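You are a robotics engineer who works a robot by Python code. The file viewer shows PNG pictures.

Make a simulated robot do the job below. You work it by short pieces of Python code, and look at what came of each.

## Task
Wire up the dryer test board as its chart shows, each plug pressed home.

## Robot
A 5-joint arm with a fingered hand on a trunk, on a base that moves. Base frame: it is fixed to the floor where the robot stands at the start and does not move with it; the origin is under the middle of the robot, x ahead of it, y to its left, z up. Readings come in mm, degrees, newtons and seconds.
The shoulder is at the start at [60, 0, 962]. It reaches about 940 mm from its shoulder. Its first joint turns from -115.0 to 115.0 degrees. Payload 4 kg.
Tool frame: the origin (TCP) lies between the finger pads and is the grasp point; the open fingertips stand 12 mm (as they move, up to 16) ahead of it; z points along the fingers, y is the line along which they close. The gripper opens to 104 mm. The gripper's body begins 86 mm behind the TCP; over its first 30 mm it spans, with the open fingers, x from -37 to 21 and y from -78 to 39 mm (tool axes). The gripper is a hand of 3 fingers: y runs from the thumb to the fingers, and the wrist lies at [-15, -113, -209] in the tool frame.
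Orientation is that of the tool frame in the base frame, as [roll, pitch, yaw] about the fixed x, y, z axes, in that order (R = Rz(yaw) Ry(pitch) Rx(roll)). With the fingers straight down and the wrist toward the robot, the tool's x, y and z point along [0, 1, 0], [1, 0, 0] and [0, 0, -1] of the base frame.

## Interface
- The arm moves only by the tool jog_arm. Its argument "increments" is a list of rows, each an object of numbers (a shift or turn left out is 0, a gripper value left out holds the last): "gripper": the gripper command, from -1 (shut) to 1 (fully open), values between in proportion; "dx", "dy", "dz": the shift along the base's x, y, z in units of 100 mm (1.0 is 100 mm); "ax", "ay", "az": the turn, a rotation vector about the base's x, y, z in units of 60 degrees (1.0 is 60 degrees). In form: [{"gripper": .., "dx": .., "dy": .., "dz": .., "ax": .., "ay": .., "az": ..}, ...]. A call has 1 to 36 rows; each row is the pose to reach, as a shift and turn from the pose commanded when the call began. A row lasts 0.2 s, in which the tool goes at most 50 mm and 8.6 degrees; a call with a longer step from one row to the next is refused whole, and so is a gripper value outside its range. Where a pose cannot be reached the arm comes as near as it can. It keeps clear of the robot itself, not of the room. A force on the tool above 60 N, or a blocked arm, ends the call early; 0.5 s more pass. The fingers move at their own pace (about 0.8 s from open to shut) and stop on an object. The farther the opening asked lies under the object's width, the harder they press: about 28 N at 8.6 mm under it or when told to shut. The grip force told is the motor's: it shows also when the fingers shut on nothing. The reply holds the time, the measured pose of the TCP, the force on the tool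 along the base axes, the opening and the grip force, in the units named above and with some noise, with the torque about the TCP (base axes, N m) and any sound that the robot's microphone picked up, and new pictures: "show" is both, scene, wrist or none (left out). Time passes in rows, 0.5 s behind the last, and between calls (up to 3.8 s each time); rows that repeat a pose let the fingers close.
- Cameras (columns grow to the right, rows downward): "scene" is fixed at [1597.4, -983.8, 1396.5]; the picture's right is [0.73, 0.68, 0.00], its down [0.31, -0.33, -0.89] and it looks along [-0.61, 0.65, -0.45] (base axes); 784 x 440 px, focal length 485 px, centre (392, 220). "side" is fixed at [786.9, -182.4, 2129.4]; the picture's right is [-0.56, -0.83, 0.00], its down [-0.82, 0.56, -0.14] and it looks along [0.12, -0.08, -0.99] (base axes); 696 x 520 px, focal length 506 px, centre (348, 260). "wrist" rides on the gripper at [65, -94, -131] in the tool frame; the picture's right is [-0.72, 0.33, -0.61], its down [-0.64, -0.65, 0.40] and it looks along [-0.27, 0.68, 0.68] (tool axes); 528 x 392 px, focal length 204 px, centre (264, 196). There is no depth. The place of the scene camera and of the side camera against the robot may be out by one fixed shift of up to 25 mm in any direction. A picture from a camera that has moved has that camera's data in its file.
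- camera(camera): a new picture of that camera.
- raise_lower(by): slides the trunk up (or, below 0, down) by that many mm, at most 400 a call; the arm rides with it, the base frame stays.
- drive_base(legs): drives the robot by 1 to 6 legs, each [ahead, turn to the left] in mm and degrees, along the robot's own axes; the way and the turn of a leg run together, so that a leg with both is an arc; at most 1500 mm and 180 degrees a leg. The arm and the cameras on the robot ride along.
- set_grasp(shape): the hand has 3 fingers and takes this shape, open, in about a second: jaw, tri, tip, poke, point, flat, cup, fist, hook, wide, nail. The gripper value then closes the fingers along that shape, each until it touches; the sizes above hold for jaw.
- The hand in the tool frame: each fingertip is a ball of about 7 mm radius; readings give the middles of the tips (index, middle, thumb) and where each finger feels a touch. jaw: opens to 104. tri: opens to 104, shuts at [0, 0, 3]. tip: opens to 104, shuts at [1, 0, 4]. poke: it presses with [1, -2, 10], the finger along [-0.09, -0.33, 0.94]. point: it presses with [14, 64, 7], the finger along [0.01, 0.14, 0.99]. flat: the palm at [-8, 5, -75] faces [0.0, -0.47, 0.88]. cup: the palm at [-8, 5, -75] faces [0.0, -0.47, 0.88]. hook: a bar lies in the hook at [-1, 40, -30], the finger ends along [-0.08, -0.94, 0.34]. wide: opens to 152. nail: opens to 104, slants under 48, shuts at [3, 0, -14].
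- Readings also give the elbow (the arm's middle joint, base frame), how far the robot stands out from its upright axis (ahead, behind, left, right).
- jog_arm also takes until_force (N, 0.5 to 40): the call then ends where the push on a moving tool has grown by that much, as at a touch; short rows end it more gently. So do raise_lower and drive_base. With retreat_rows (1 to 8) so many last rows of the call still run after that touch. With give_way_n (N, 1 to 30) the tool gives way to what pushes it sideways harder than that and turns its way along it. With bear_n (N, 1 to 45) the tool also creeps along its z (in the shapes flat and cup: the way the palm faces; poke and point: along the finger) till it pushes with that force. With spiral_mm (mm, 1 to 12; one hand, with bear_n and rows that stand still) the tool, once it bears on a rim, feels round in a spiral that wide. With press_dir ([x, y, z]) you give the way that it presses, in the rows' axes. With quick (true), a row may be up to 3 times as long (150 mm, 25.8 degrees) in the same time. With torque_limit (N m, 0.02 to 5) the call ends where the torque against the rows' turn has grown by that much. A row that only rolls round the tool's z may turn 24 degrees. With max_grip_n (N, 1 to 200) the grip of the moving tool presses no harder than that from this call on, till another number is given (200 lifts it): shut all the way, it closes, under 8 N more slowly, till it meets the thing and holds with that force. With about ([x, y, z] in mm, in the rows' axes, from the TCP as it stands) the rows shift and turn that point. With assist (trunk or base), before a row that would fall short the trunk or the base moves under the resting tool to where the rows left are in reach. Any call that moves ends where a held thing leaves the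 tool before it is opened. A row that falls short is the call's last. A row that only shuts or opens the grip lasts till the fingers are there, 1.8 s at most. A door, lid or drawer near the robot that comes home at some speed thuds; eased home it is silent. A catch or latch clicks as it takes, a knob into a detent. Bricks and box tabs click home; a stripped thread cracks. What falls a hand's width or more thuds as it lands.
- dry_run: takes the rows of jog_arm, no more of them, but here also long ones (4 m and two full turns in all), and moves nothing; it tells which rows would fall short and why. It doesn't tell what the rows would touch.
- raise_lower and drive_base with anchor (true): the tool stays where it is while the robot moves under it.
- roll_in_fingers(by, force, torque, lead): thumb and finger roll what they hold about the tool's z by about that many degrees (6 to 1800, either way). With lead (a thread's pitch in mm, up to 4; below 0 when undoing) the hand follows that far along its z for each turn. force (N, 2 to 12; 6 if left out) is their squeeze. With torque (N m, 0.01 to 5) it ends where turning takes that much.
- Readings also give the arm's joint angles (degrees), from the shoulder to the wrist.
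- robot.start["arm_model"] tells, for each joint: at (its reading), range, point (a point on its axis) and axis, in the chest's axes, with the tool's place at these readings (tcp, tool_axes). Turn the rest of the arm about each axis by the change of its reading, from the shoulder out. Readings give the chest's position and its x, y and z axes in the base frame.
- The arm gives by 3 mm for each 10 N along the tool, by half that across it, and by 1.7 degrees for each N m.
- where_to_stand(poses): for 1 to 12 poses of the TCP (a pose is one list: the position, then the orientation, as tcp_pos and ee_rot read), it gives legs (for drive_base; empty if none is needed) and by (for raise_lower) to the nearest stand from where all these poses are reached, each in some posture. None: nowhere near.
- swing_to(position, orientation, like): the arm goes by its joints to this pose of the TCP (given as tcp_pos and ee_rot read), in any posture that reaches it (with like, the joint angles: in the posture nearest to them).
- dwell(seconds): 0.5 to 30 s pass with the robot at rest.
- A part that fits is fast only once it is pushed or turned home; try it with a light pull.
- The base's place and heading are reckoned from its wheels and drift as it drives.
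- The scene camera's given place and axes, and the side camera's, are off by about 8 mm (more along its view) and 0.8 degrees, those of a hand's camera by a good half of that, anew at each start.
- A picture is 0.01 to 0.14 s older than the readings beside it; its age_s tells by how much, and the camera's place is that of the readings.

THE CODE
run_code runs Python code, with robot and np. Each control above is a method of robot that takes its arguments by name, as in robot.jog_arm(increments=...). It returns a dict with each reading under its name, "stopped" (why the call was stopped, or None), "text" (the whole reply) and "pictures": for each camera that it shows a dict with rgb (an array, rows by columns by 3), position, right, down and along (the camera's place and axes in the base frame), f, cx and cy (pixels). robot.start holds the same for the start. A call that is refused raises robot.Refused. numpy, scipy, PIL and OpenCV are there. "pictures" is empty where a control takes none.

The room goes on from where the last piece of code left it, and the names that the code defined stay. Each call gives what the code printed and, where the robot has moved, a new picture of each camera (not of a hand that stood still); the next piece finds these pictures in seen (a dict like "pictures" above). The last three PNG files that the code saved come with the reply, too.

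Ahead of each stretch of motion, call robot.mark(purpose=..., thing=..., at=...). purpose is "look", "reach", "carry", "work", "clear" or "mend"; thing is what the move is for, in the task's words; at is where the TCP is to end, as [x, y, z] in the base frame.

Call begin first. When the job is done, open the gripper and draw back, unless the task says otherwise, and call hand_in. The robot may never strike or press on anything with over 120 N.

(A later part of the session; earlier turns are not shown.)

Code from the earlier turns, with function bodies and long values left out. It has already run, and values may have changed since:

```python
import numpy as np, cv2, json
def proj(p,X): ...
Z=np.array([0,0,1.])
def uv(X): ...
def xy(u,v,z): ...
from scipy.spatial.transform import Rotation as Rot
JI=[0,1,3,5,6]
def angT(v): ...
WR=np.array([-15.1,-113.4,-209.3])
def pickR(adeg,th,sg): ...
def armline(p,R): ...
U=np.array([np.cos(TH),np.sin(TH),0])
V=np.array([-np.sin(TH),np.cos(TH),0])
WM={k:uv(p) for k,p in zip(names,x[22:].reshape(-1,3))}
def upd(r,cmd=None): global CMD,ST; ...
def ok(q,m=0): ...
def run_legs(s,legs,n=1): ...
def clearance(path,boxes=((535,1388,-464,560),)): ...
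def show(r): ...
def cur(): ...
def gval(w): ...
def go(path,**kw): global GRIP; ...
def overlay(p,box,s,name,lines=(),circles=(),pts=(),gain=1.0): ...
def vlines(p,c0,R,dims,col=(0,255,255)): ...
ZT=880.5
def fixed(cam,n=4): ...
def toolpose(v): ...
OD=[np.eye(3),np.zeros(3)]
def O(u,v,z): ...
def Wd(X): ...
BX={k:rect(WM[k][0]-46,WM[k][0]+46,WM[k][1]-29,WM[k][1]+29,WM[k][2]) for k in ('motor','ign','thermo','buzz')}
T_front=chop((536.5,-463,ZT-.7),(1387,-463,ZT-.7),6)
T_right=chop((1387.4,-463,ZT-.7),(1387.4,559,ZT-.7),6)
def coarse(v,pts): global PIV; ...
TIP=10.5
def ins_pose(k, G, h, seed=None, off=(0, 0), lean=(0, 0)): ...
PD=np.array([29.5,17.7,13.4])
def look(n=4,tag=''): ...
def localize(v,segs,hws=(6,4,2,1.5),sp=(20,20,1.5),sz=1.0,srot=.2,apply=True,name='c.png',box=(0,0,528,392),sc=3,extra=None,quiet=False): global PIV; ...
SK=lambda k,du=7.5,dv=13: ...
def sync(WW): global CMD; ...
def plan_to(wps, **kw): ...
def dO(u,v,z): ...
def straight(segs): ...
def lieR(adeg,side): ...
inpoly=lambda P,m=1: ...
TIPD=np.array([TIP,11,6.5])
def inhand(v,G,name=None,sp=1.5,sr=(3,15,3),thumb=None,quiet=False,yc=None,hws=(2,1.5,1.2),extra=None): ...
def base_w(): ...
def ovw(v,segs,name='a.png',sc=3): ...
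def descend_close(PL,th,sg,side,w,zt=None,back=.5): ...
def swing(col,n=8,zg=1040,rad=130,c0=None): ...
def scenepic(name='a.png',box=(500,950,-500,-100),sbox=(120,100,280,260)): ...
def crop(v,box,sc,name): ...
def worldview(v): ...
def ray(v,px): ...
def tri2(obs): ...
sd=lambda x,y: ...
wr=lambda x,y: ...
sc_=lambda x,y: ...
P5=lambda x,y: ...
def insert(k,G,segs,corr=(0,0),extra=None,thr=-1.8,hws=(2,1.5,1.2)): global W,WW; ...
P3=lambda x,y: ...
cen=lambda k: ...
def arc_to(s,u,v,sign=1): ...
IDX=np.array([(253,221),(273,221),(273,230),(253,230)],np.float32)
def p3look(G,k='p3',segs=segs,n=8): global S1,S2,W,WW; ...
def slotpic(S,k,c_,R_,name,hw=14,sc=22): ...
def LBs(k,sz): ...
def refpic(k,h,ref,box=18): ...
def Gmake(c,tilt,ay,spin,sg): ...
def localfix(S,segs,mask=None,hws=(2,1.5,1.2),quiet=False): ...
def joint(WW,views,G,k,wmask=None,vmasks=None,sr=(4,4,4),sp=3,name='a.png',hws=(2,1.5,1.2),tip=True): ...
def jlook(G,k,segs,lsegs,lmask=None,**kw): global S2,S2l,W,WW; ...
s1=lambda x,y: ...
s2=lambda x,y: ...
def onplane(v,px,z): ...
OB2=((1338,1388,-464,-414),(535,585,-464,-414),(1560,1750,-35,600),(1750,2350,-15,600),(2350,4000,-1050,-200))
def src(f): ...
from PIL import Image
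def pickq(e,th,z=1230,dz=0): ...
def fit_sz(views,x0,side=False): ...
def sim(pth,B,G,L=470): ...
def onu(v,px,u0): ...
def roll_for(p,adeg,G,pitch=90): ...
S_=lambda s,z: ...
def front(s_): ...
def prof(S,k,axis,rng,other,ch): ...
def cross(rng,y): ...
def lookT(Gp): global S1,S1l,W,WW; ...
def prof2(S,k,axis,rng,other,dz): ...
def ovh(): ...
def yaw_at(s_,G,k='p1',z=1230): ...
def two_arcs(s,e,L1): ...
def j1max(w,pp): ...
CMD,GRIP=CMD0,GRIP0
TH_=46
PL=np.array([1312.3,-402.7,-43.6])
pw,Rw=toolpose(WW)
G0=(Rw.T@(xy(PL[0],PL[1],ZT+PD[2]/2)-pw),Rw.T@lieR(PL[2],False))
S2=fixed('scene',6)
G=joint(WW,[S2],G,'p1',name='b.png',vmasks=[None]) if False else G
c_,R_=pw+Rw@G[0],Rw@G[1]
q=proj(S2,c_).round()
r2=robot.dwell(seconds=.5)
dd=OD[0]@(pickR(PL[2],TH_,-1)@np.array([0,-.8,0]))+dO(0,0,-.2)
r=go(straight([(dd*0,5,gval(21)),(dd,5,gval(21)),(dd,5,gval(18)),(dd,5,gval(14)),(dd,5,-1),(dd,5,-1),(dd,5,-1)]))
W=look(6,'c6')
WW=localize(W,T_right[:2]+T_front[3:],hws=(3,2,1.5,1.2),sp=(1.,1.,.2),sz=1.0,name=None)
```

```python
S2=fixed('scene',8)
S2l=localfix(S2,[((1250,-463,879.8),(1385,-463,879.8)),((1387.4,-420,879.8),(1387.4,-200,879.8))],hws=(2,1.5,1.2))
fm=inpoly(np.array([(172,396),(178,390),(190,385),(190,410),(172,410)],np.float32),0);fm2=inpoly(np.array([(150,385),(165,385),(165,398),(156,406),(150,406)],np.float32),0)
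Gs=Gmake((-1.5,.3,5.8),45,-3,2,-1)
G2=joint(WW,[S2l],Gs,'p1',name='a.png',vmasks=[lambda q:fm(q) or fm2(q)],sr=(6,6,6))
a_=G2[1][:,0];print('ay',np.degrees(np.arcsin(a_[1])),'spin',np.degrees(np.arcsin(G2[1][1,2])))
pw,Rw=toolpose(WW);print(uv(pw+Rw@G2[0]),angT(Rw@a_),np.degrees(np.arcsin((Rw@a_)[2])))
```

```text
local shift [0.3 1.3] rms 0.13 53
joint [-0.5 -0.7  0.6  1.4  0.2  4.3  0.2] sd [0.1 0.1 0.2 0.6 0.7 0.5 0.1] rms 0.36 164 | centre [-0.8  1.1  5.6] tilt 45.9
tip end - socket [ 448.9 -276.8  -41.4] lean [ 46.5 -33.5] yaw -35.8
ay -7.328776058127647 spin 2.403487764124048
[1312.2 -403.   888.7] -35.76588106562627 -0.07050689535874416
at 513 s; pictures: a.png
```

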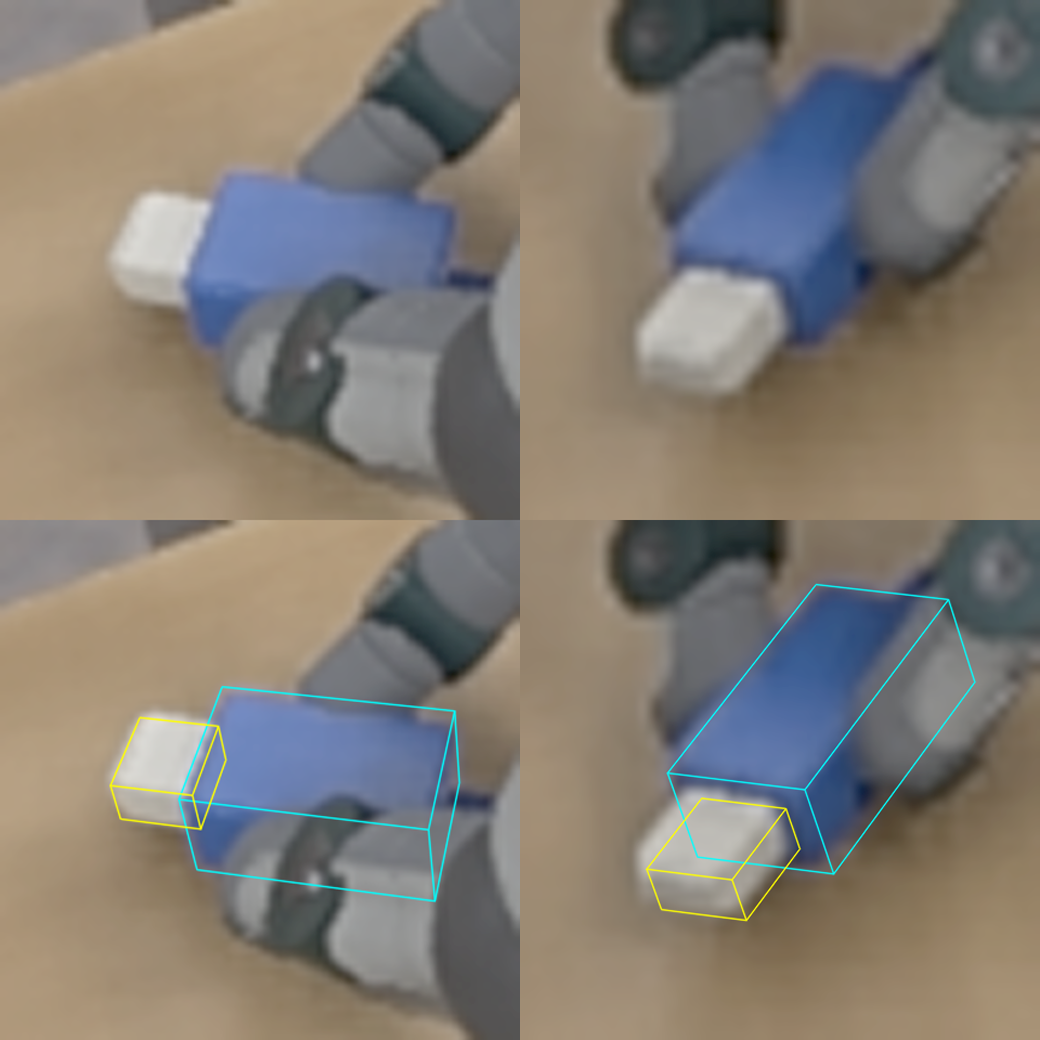

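```python
G=Gmake((-.8,.6,5.5),45,-6.5,2.4,-1);print(np.degrees(np.arcsin(G[1][1,2])),np.degrees(np.arcsin(G2[1][1,2])))
if abs(np.degrees(np.arcsin(G[1][1,2]))-2.4)>1: G=Gmake((-.8,.6,5.5),45,-6.5,-2.4,-1);print(np.degrees(np.arcsin(G[1][1,2])))
for Gt in (G,G2,Gmake((-.8,.6,5.5),41,-6.5,0,-1)):
    Rp=[np.stack([-Z,wv,np.cross(-Z,wv)],1)@Gt[1].T for wv in (V,-V)];R=max(Rp,key=lambda R:R[:,2]@U);p=xy(WM['p1'][0],WM['p1'][1],WM['p1'][2]+15)-R@Gt[0]
    print('tcp',uv(p),'wrist',uv(p+R@WR),'cam',uv(p+R@np.array([65,-94,-131.])),angT(armline(p,R)[1]))
    for s_ in [(250,-680,-44),(275,-715,-44),(300,-740,-42),(340,-770,-38)]: print('   ',s_,clearance([s_],OB2).round(),yaw_at(s_,Gt))
S1=fixed('side',6);crop(S1,(400,215,520,385),7,'a.png');crop(S2,(225,155,345,245),9,'b.png')
```

```text
2.384759449046898 2.403487764124048
tcp [ 879.5 -142.1  948.3] wrist [ 747.7 -278.3 1093.2] cam [ 745.1 -246.5  984.1] 51.91398285825038
    (250, -680, -44) 28.0 (array([-1.8, -1.9, -4.2]), array([-90.,  74.,  55.,  -9., -57.]))
    (275, -715, -44) 37.0 (array([-0.8, -1. , -2.1]), array([-93.,  76.,  51.,  -8., -55.]))
    (300, -740, -42) 38.0 (array([-0.1, -0.2, -0.3]), array([-93.,  76.,  51.,  -7., -54.]))
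    (340, -770, -38) 37.0 (array([0.8, 1.1, 2.2]), array([-93.,  75.,  54.,  -9., -52.]))
tcp [ 879.5 -142.6  948.4] wrist [ 751.7 -281.3 1094.5] cam [ 746.4 -247.9  985.9] 52.99750902688929
    (250, -680, -44) 28.0 (array([-2.2, -2.3, -5. ]), array([-90.,  74.,  55.,  -9., -56.]))
    (275, -715, -44) 37.0 (array([-1.2, -1.4, -2.9]), array([-93.,  76.,  51.,  -7., -54.]))
    (300, -740, -42) 38.0 (array([-0.5, -0.6, -1.2]), array([-93.,  76.,  51.,  -7., -53.]))
    (340, -770, -38) 37.0 (array([0.5, 0.7, 1.3]), array([-93.,  75.,  54.,  -8., -51.]))
tcp [ 879.2 -141.9  948. ] wrist [ 731.1 -271.3 1083. ] cam [ 737.7 -239.4  974. ] 47.464002841302715
    (250, -680, -44) 28.0 (array([-0.3, -0.4, -0.9]), array([-90.,  74.,  57., -14., -58.]))
    (275, -715, -44) 37.0 (array([0.5, 0.6, 1.3]), array([-93.,  76.,  53., -12., -56.]))
    (300, -740, -42) 38.0 (array([1.1, 1.4, 3.2]), array([-94.,  76.,  53., -12., -55.]))
    (340, -770, -38) 37.0 (array([1.9, 2.7, 5.8]), array([-93.,  75.,  55., -13., -54.]))
at 513 s; pictures: a.png, b.png
```

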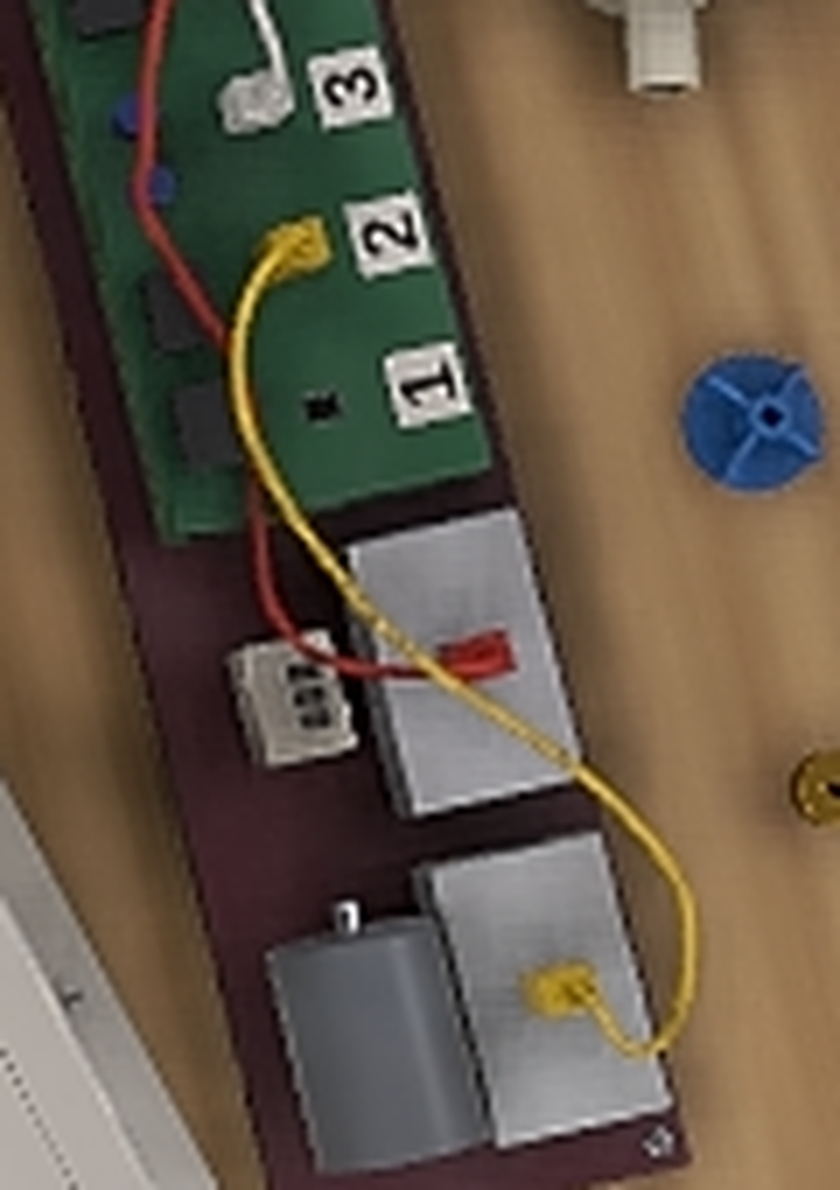

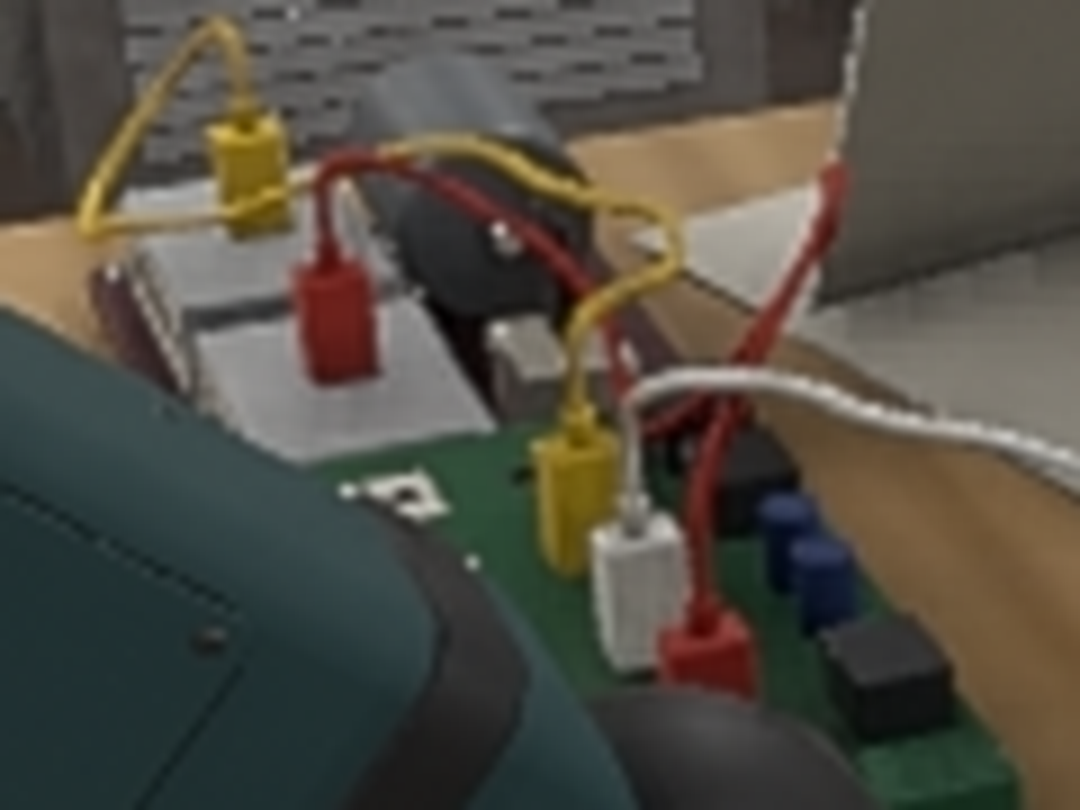

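```python
b0=base_w();print(b0)
tgt=(287,-728);t0=8.
def legsL(t0):
    s1=b0+[0,0,t0];return [[0,t0]]+arc_to(s1,*tgt,-1)
lgL=legsL(t0);pp=run_legs(b0,lgL,20);print(lgL,pp[-1],clearance(run_legs(b0,lgL,60),OB2),yaw_at(pp[-1],G))
def carry(P,s0,s1):
    a=np.radians(s1[2]-s0[2]);M=np.array([[np.cos(a),-np.sin(a)],[np.sin(a),np.cos(a)]]);return np.r_[s1[:2]+M@(np.array(P[:2])-s0[:2]),P[2]]
H0=carry((868,-292,1150),pp[-1],b0);print('H0',H0)
Atop=np.array([1132.9,-168.3,960])
for s_ in pp[[9,19,24,29,34,39]]: h_=carry(H0,b0,s_);print(s_.round(),h_.round(),np.linalg.norm(h_-Atop).round())
p0,pi0,ro0=cur()
pth=plan_to([(O(1309,-399,925),pi0-1,ro0),(O(1285,-375,1040),128,-113),(O(1205,-315,1175),98,-95),(O(1075,-262,1205),72,-75),(O(*H0),55,-60)],v=28,w=6.5)
for p_,R,g,q in pth[::2]+pth[-1:]:
    a_=OD[0].T@(R@G[1][:,0]);print(Wd(p_).round(),'a',round(angT(a_)%360),round(np.degrees(np.arcsin(-a_[2]))),'chord',np.linalg.norm(Wd(p_)-Atop).round(),'wrist',Wd(p_+R@WR).round(),'cam',Wd(p_+R@np.array([65,-94,-131.])).round(),q[JI].round(),ok(q))
print(len(pth))
```

```text
[1224.1 -866.2   26. ]
[[0, 8.0], [-1039.7188328694272, -84.8534033651656]] [ 287.  -728.   -50.8] 33.09183271415488 (array([-0.5, -0.6, -1.3]), array([-101.,   78.,   47.,   -5.,  -55.]))
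H0 [ 931.7 -201.3 1150. ]
[1224. -866.   30.] [ 886. -223. 1150.] 316.0
[1224. -866.   34.] [ 842. -248. 1150.] 357.0
[ 987. -969.   13.] [ 854. -255. 1150.] 348.0
[ 729. -979.   -8.] [ 863. -265. 1150.] 344.0
[ 484. -895.  -30.] [ 868. -278. 1150.] 344.0
[ 287. -728.  -51.] [ 868. -292. 1150.] 349.0
[1310. -399.  907.] a 323 -1 chord 296.0 wrist [1270. -207. 1043.] cam [1339. -297. 1046.] [ -65.   81.   50.  105. -120.] True
[1304. -396.  962.] a 324 1 chord 285.0 wrist [1262. -215. 1111.] cam [1330. -305. 1108.] [ -66.   70.   61.  101. -119.] True
[1292. -383. 1014.] a 323 5 chord 273.0 wrist [1247. -226. 1188.] cam [1314. -316. 1173.] [ -67.   59.   68.   95. -115.] True
[1277. -367. 1065.] a 322 9 chord 267.0 wrist [1228. -240. 1260.] cam [1294. -329. 1233.] [ -69.   50.   73.   91. -111.] True
[1256. -350. 1113.] a 322 13 chord 267.0 wrist [1206. -253. 1325.] cam [1269. -339. 1286.] [ -71.   43.   74.   88. -106.] True
[1228. -330. 1156.] a 321 19 chord 271.0 wrist [1180. -268. 1381.] cam [1239. -349. 1328.] [ -74.   38.   74.   83. -100.] True
[1187. -306. 1183.] a 320 27 chord 267.0 wrist [1147. -287. 1417.] cam [1199. -360. 1348.] [-78.  34.  74.  75. -92.] True
[1138. -286. 1197.] a 320 36 chord 265.0 wrist [1110. -307. 1433.] cam [1154. -369. 1349.] [-82.  32.  75.  66. -84.] True
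[1086. -267. 1205.] a 319 45 chord 268.0 wrist [1075. -319. 1437.] cam [1108. -371. 1342.] [-85.  31.  75.  58. -76.] True
[1035. -245. 1201.] a 318 52 chord 271.0 wrist [1041. -322. 1426.] cam [1063. -365. 1324.] [-89.  34.  73.  50. -70.] True
[ 987. -225. 1184.] a 316 59 chord 273.0 wrist [1008. -319. 1402.] cam [1020. -355. 1295.] [-92.  38.  70.  42. -65.] True
[ 942. -206. 1158.] a 313 64 chord 277.0 wrist [ 976. -311. 1369.] cam [ 980. -341. 1260.] [-94.  44.  65.  37. -61.] True
[ 932. -201. 1150.] a 313 64 chord 279.0 wrist [ 968. -308. 1360.] cam [ 971. -338. 1250.] [-94.  46.  63.  36. -60.] True
24
at 513 s; pictures: none, as the robot has not moved
```

```python
robot.mark(purpose='carry',thing='blue lead (free plug)',at=[float(k) for k in O(WM['p1'][0],WM['p1'][1],975)])
r=go(pth);print(r.get('touch'))
W=look(4,'c7');G1,_=inhand(W,G,name='a.png',sr=(3,5,3),extra=inpoly(IDX,0))
S2=fixed('scene',3);crop(S2,(150,60,420,340),4,'b.png')
```

```text
stopped: None | t 518.3 | tcp(uv) [ 899.3 -215.8 1148.6] rot [-162.2, 29.8, -115.3] F [0.3, 0.4, 0.2] M [0.02, 0.03, 0.0] w 12.0 f 27.8
   q [-94.2, 45.3, 0.0, 64.0, 0.0, 35.7, -60.1] base [1200.3 -874.5   26.9] chest z 1229.6 tips [[0.3, 13.0, 4.1], [-8.5, -3.0, -59.6], [1.1, -13.1, 1.7]] {'touch': [[0.6, 10.4, 4.5], None, [1.3, -7.7, 2.1]], "joints allow a turn about the tool's z of": [0.0, 0.0]}
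   cmd-meas [-1.6  1.5  0.5] [0.1 0.3 0.2]
[[0.6, 10.4, 4.5], None, [1.3, -7.7, 2.1]]
in hand: centre [-0.9  0.3  5.9] tilt 46.1 axis y 0.3 spin 2.2 change [-0.1 -0.3  0.4 -5.  -1.1  4.6] sd [0.2 0.3 0.4 0.9 0.8 0.7] rms 0.19 65
at 518 s; pictures: scene, wrist, side, a.png, b.png
```

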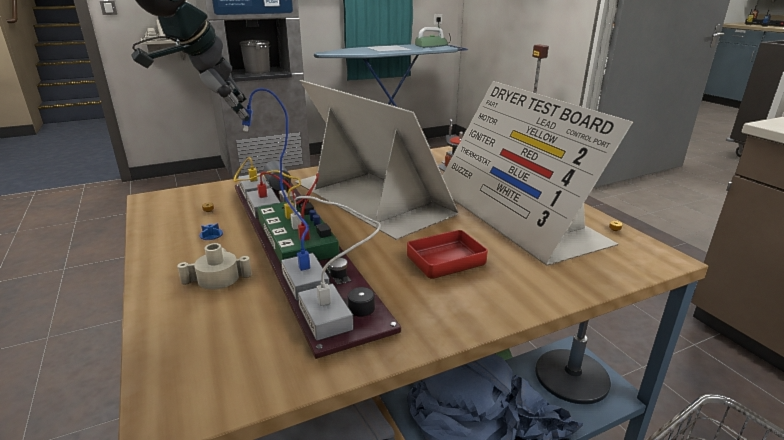

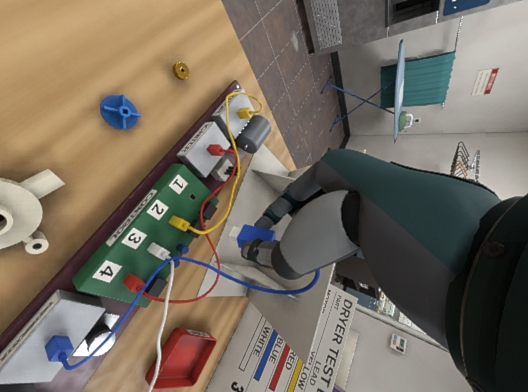

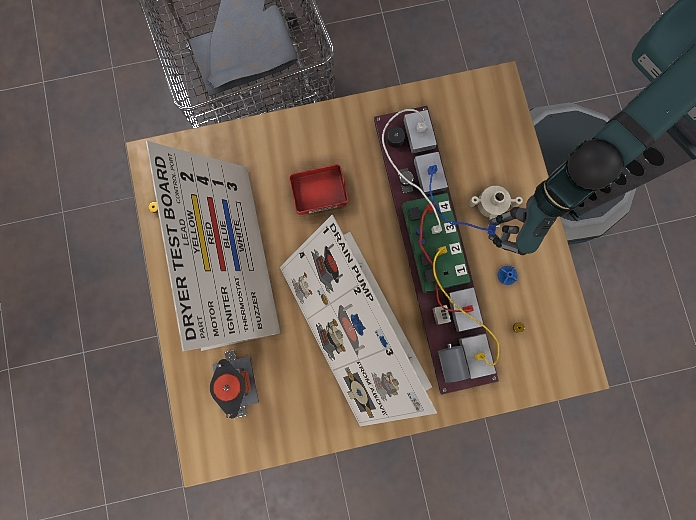

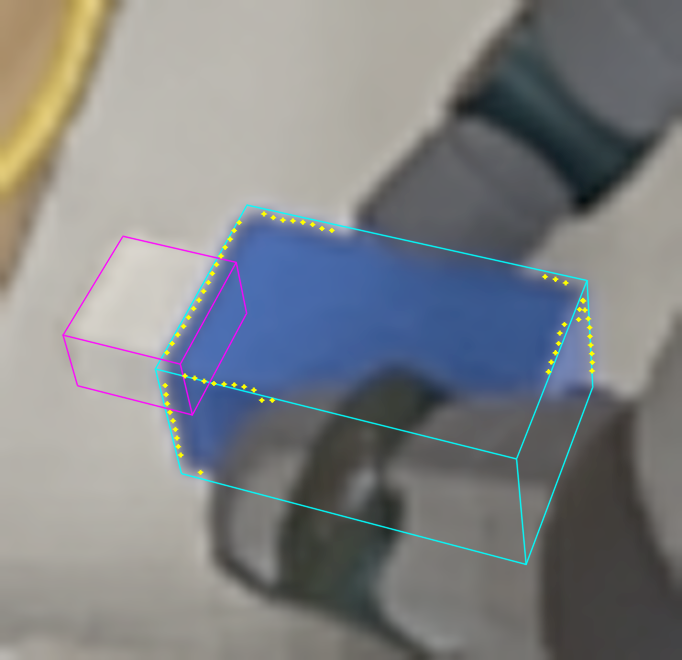

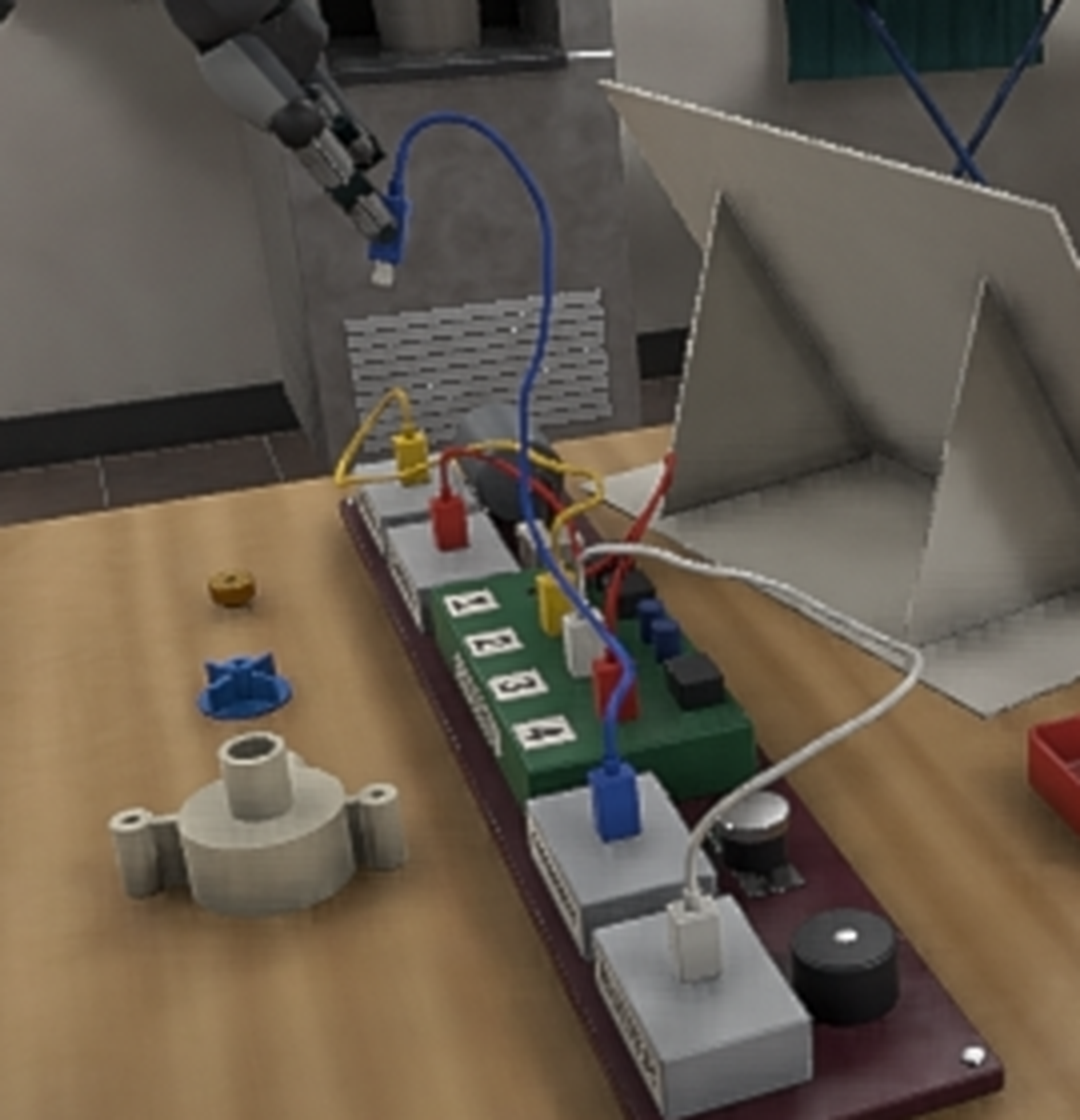

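```python
G=G1
segsP=LBs('p1',24.4)+LBs('p2',24.4)+LBs('p3',24.4)+LBs('p4',24.4)+BX['thermo']
WW=localize(W,segsP+T_front[:4],hws=(3,2,1.5,1.2),sp=(4,4,.5),sz=3,name=None);b0=base_w();print(b0,Wd(CMD[0]))
tgt=(275,-716);lgL=legsL(6.);pp=run_legs(b0,lgL,20);print(lgL,pp[-1],clearance(run_legs(b0,lgL,60),OB2),yaw_at(pp[-1],G))
H0=np.array([952,-205,1105.])
for s_ in pp[[19,24,29,34,39]]: h_=carry(H0,b0,s_);print(s_.round(),h_.round(),np.linalg.norm(h_-Atop).round())
p0,pi0,ro0=cur();r=go(plan_to([(O(*H0),48,-58)],v=20,w=5))
r=robot.drive_base(legs=lgL);upd(r);show(r);print(base_w(),Wd(CMD[0]),cur()[1:])
W=look(4,'c8');ovw(W,segsP+BX['ign'],'a.png')
S2=fixed('scene',3);crop(S2,(150,80,420,340),4,'b.png')
```

```text
localize [3.83, 1.05, -0.26, 0.94, -0.19, 0.07, 0.04] sd [0.36, 0.6, 0.19, 0.38] rms 0.24 236
[1223.2 -865.8   26.3] [ 927.9 -202.3 1150. ]
[[0, 6.0], [-1048.2950922802872, -82.55345925636686]] [ 275.  -716.   -50.3] 35.12597254794036 (array([-0.1, -0.1, -0.1]), array([-100.,   79.,   41.,    5.,  -58.]))
[1223. -866.   32.] [ 884. -237. 1105.] 296.0
[ 981. -963.   12.] [ 886. -255. 1105.] 299.0
[ 721. -969.   -9.] [ 881. -273. 1105.] 309.0
[ 475. -883.  -30.] [ 870. -288. 1105.] 323.0
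[ 275. -716.  -50.] [ 855. -299. 1105.] 340.0
stopped: None | t 519.6 | tcp(uv) [ 922.3 -218.  1104.2] rot [-168.3, 34.4, -121.5] F [0.6, -0.6, 0.4] M [-0.01, 0.0, 0.03] w 12.0 f 27.7
   q [-92.7, 42.1, 0.0, 79.6, 0.0, 16.5, -58.1] base [1200.4 -874.6   26.9] chest z 1229.6 tips [[0.3, 13.0, 4.1], [-8.5, -3.0, -59.6], [0.1, -13.3, 2.2]] {'touch': [[0.3, 10.3, 3.5], None, [-0.4, -8.0, 2.4]], "joints allow a turn about the tool's z of": [0.0, 0.0]}
   cmd-meas [-0.4  1.3 -0.1] [ 0.1  0.2 -0. ]
stopped: None | t 525.4 | tcp(uv) [ 826.8 -319.2 1105. ] rot [-168.3, 34.4, 161.4] F [0.1, -0.7, 0.6] M [0.01, 0.0, -0.04] w 12.0 f 28.0
   q [-92.7, 42.2, 0.0, 79.5, 0.0, 16.6, -58.1] base [ 251.8 -737.   -50.1] chest z 1229.3 tips [[0.3, 13.0, 4.1], [-8.5, -3.0, -59.6], [0.1, -13.3, 2.2]] {'touch': [[-0.3, 9.2, 4.1], None, [0.0, -7.4, 1.8]], 'cut short': 'leg 2'}
[ 276.2 -717.8  309.3] [ 855.8 -306.4 1105.9] (np.float64(48.22928079328199), np.float64(-57.95853793782928))
at 526 s; pictures: scene, wrist, side, a.png, b.png
```

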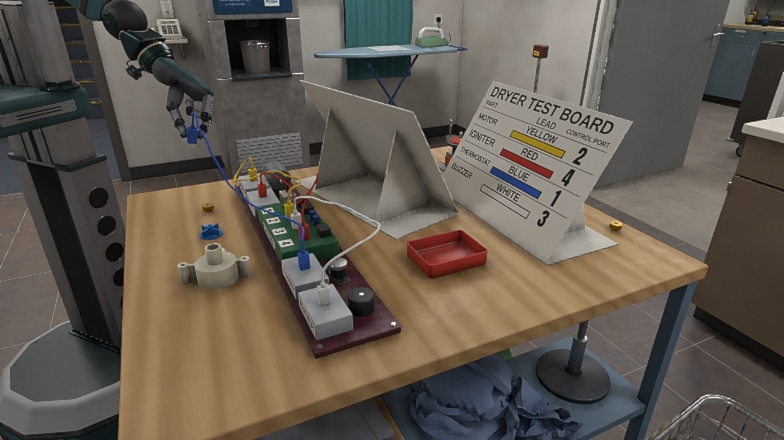

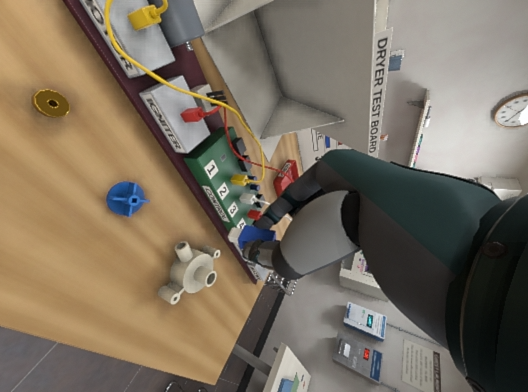

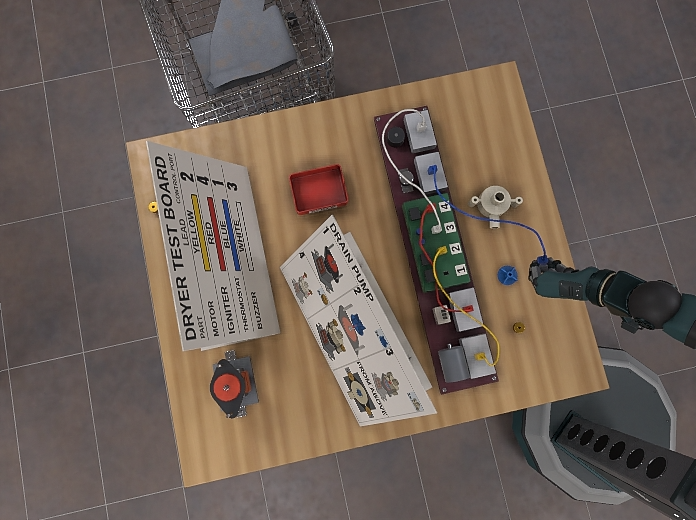

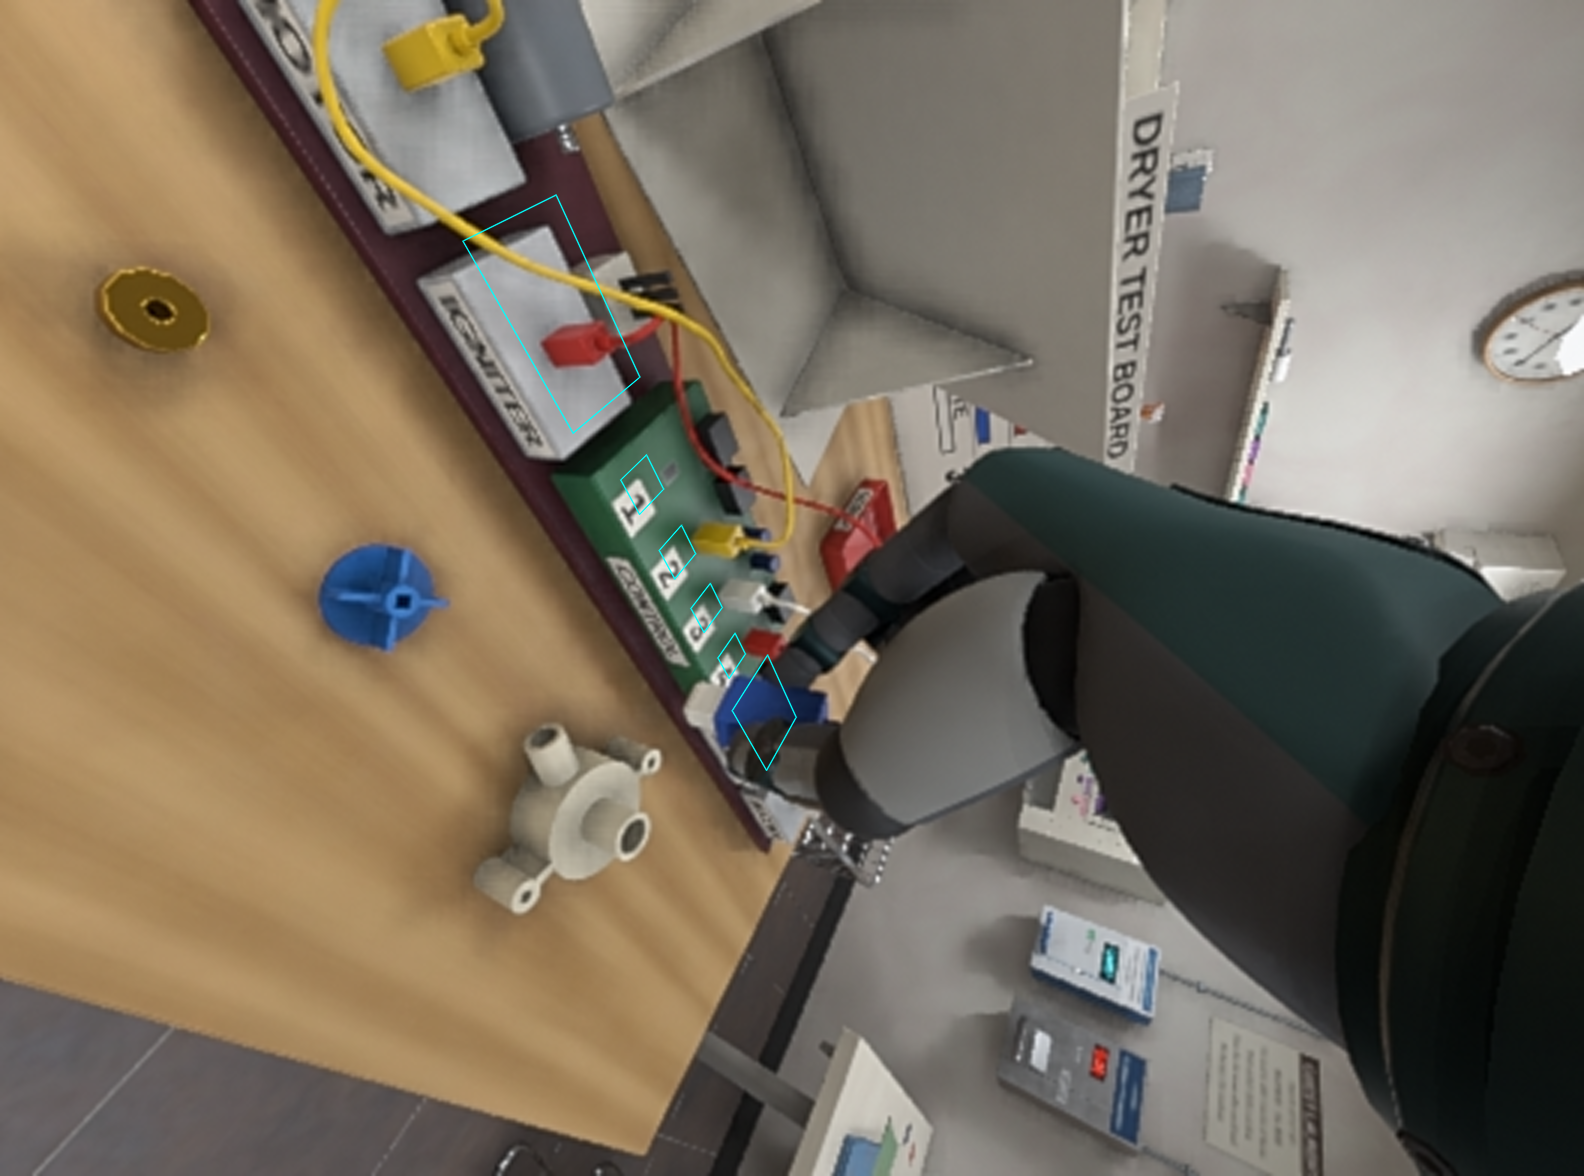

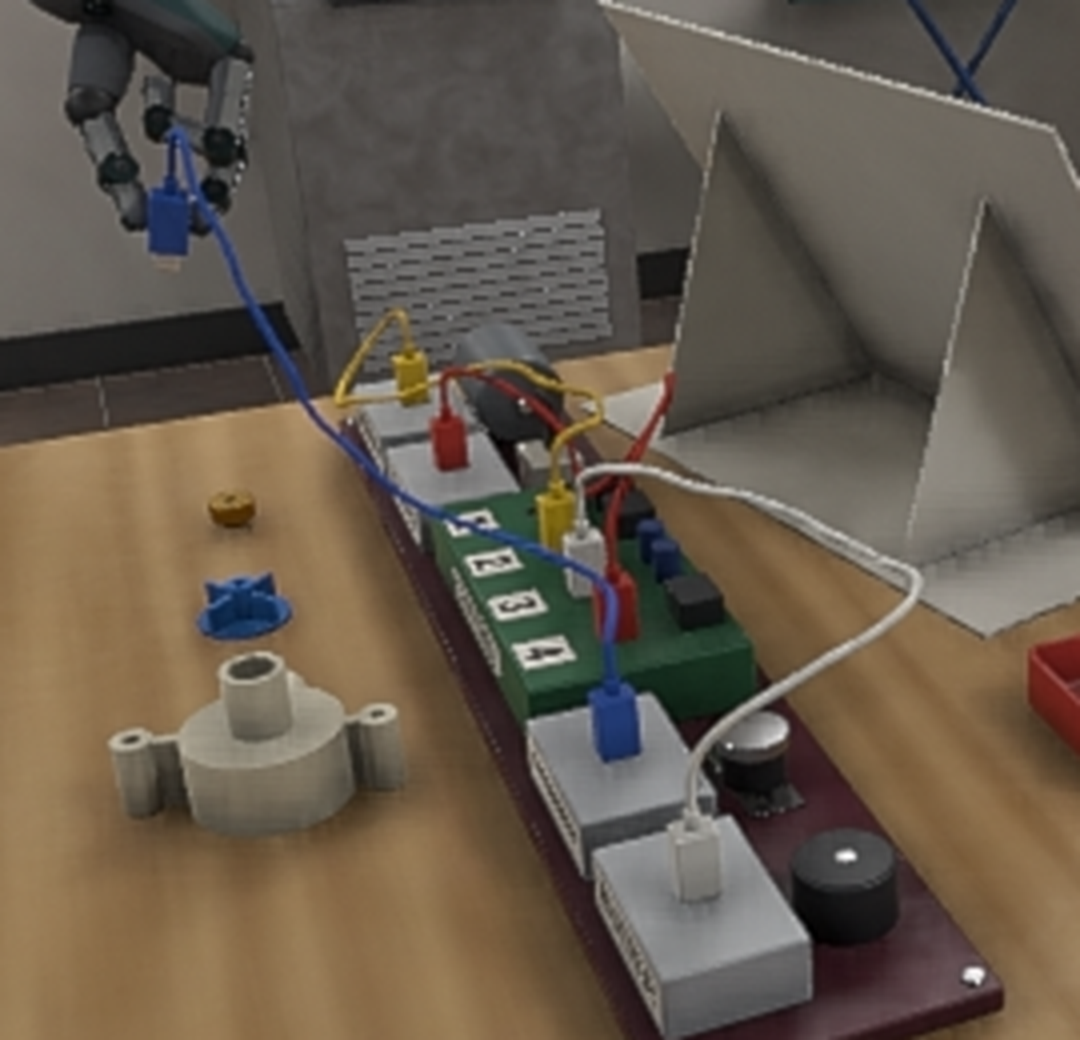

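```python
coarse(W,[((1387.4,-463,879.8),P3(650,1155)),(cen('p1'),P3(635,507)),(cen('p2'),P3(670,573)),(cen('p3'),P3(700,628)),(WM['p1'],P3(671,470))])
segs1=LBs('p1',24.4)+LBs('p2',24.4)+LBs('p3',24.4)+BX['ign']+T_front[2:]
WW=localize(W,segs1,hws=(2.5,2,1.5,1.2),sp=(4,4,.8),sz=3,name='c.png',box=(100,50,300,250),sc=5);print(base_w(),Wd(CMD[0]),uv(toolpose(WW)[0]))
G1,_=inhand(W,G,name='a.png',sr=(3,5,3),extra=inpoly(IDX,0))
S1=fixed('side',6);S2=fixed('scene',6)
pw,Rw=toolpose(WW)
G2=joint(WW,[S2],G1,'p1',name='b.png',sr=(5,5,5));print('ay',np.degrees(np.arcsin(G2[1][1,0])))
# yellow cord: overhead polyline against hand-camera polyline
A_=np.array([(282,250),(245,290),(233,350),(243,430),(280,510),(350,595),(430,668),(500,722),(580,775),(660,855),(692,930)])/7+[400,215]
B_=np.array([(745,545),(785,540),(792,490),(780,440),(745,385),(700,335),(640,303),(560,275),(480,240),(400,185),(345,135),(322,60)])/3
tt=np.linspace(0,len(B_)-1,300);Bd=np.stack([np.interp(tt,np.arange(len(B_)),B_[:,i]) for i in (0,1)],1)
for a in A_:
    best=min(((min(np.linalg.norm(Bd-proj(WW,onplane(S1,a,z)),axis=1)),z) for z in np.arange(930,1060.,1)));print(uv(onplane(S1,a,best[1])).round(),round(best[0],1))
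```

```text
coarse [  4.4 -13.   -0.3] 2.6459143842556703
localize [1.8, 2.28, -0.46, 1.22, 0.42, 0.1, 0.03] sd [0.21, 0.47, 0.2, 0.11] rms 0.20 250
[ 275.9 -715.2  310.1] [ 849.7 -295.6 1105.9] [ 849.3 -295.2 1106.5]
in hand: centre [-1.9  0.5  6.1] tilt 45.2 axis y -1.5 spin 2.6 change [-1.   0.2  0.2  1.5  0.9 -1. ] sd [0.2 0.3 0.4 0.9 0.7 0.7] rms 0.13 63
joint [-2.2 -0.3  1.2 -0.3  3.  -1.1 -0.1] sd [0.2 0.1 0.1 0.4 0.7 0.8 0.1] rms 0.32 153 | centre [-0.9 -1.   4.2] tilt 42.4
tip end - socket [ -37.5 -160.8  149.7] lean [-13.4 -11.1] yaw -6.5
ay -2.815608501585487
[ 932. -127.  992.] 0.2
[ 922. -113.  990.] 0.2
[ 904. -105.  989.] 0.1
[ 879. -102.  987.] 0.1
[ 851. -108.  984.] 0.1
[ 820. -123.  983.] 0.3
[ 792. -143.  980.] 0.2
[ 771. -163.  969.] 0.2
[ 748. -187.  958.] 0.3
[ 717. -209.  945.] 0.6
[ 691. -214.  940.] 0.3
at 526 s; pictures: c.png, a.png, b.png
```

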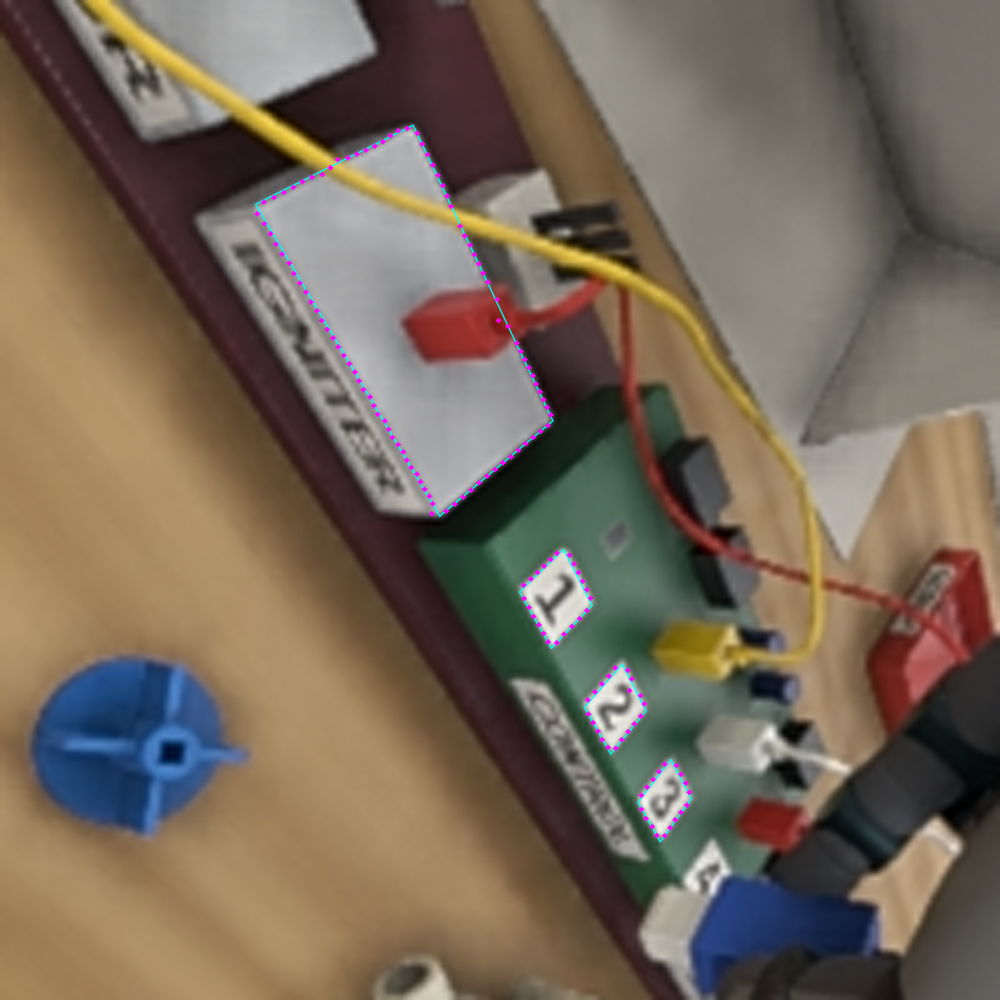

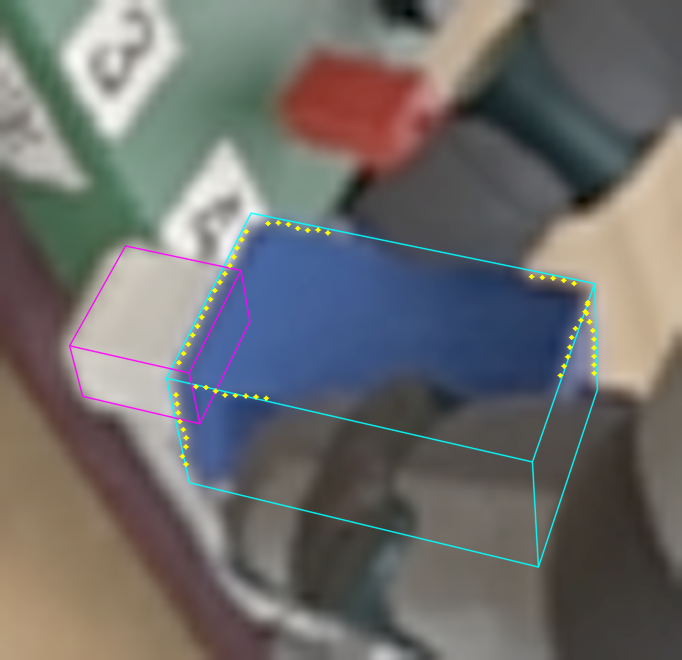

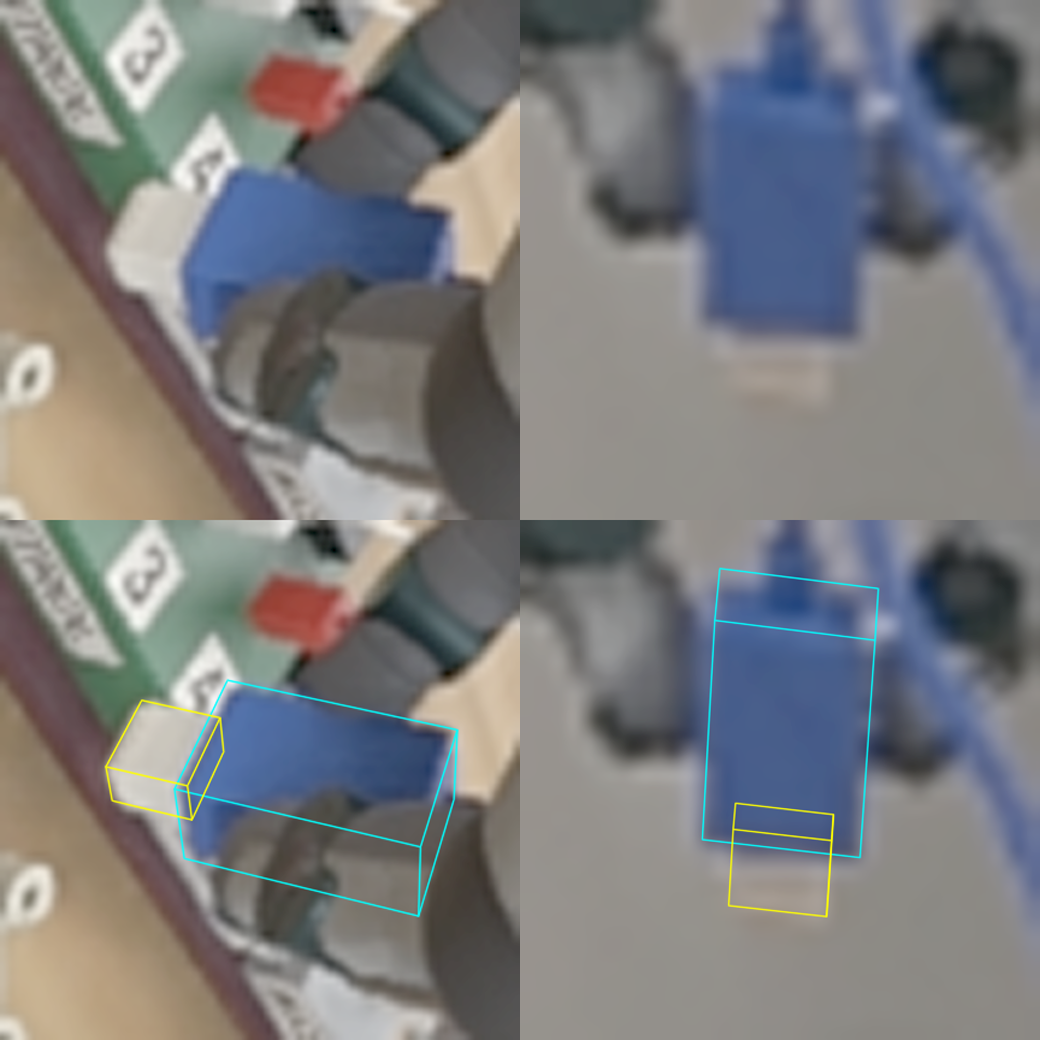

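```python
G=Gmake((-1.7,.4,5.9),45,-.5,0,-1)
G=(G[0],Rot.from_rotvec(G[1][:,0]*np.radians(2.5)*np.sign(np.degrees(np.arcsin(Gmake((0,0,0),45,0,2.5,-1)[1][1,2])))).as_matrix()@G[1]);print(np.degrees(np.arcsin(G[1][1,2])))
sync(WW);p,pi,ro,ye=ins_pose('p1',G,20);print(Wd(p),pi,ro,ye)
p0,pi0,ro0=cur();pth=plan_to([(p+dO(-6,-42,38),pi+2,ro),(p,pi,ro)],v=22,w=4)
for p_,R,g,q in pth[::2]+pth[-1:]: print(Wd(p_).round(),'wrist',Wd(p_+R@WR).round(),'cam',Wd(p_+R@np.array([65,-94,-131.])).round(),q[JI].round(),ok(q))
if all(ok(k[3]) for k in pth) and abs(ye)<7:
    r=go(pth);W=look(6,'d1');ovw(W,segs1+SK('p1',7.4,11.6),'a.png');S2=fixed('scene',6);crop(S2,(235,150,345,260),9,'b.png')
```

```text
2.499904754460233
[ 878.5 -141.6  978.2] 34.00882512338643 -58.528515523675736 -0.25683942775440016
[ 851. -287. 1101.] wrist [ 737. -366. 1295.] cam [ 718. -362. 1183.] [-93.  43.  79.  15. -58.] True
[ 859. -256. 1076.] wrist [ 736. -347. 1259.] cam [ 723. -338. 1147.] [-95.  48.  76.   8. -58.] True
[ 865. -225. 1051.] wrist [ 737. -327. 1225.] cam [ 729. -313. 1112.] [-96.  54.  72.   4. -58.] True
[ 871. -194. 1025.] wrist [ 740. -304. 1191.] cam [ 734. -288. 1079.] [-97.  60.  65.   1. -59.] True
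[ 876. -164.  999.] wrist [ 743. -281. 1159.] cam [ 740. -261. 1047.] [-98.  68.  56.   1. -59.] True
[ 879. -142.  978.] wrist [ 747. -262. 1136.] cam [ 744. -242. 1024.] [-99.  74.  47.   3. -59.] True
[ 879. -142.  978.] wrist [ 747. -262. 1136.] cam [ 744. -242. 1024.] [-99.  74.  47.   3. -59.] True
stopped: None | t 528.3 | tcp(uv) [ 858.4 -166.8  977.2] rot [179.6, 45.2, 160.5] F [-0.6, -0.3, -0.7] M [-0.03, 0.05, 0.01] w 11.9 f 27.2
   q [-99.0, 74.5, 0.0, 46.3, 0.0, 3.2, -58.9] base [ 251.8 -737.1  -50.1] chest z 1229.3 tips [[0.3, 13.0, 4.1], [-8.5, -3.0, -59.6], [0.1, -13.3, 2.2]] {'touch': [[0.3, 9.8, 3.1], None, [-0.2, -8.0, 1.2]], "joints allow a turn about the tool's z of": [0.0, 0.0]}
   cmd-meas [-2.3  1.6  0.2] [0.3 0.3 0.2]
at 528 s; pictures: scene, wrist, side, a.png, b.png
```

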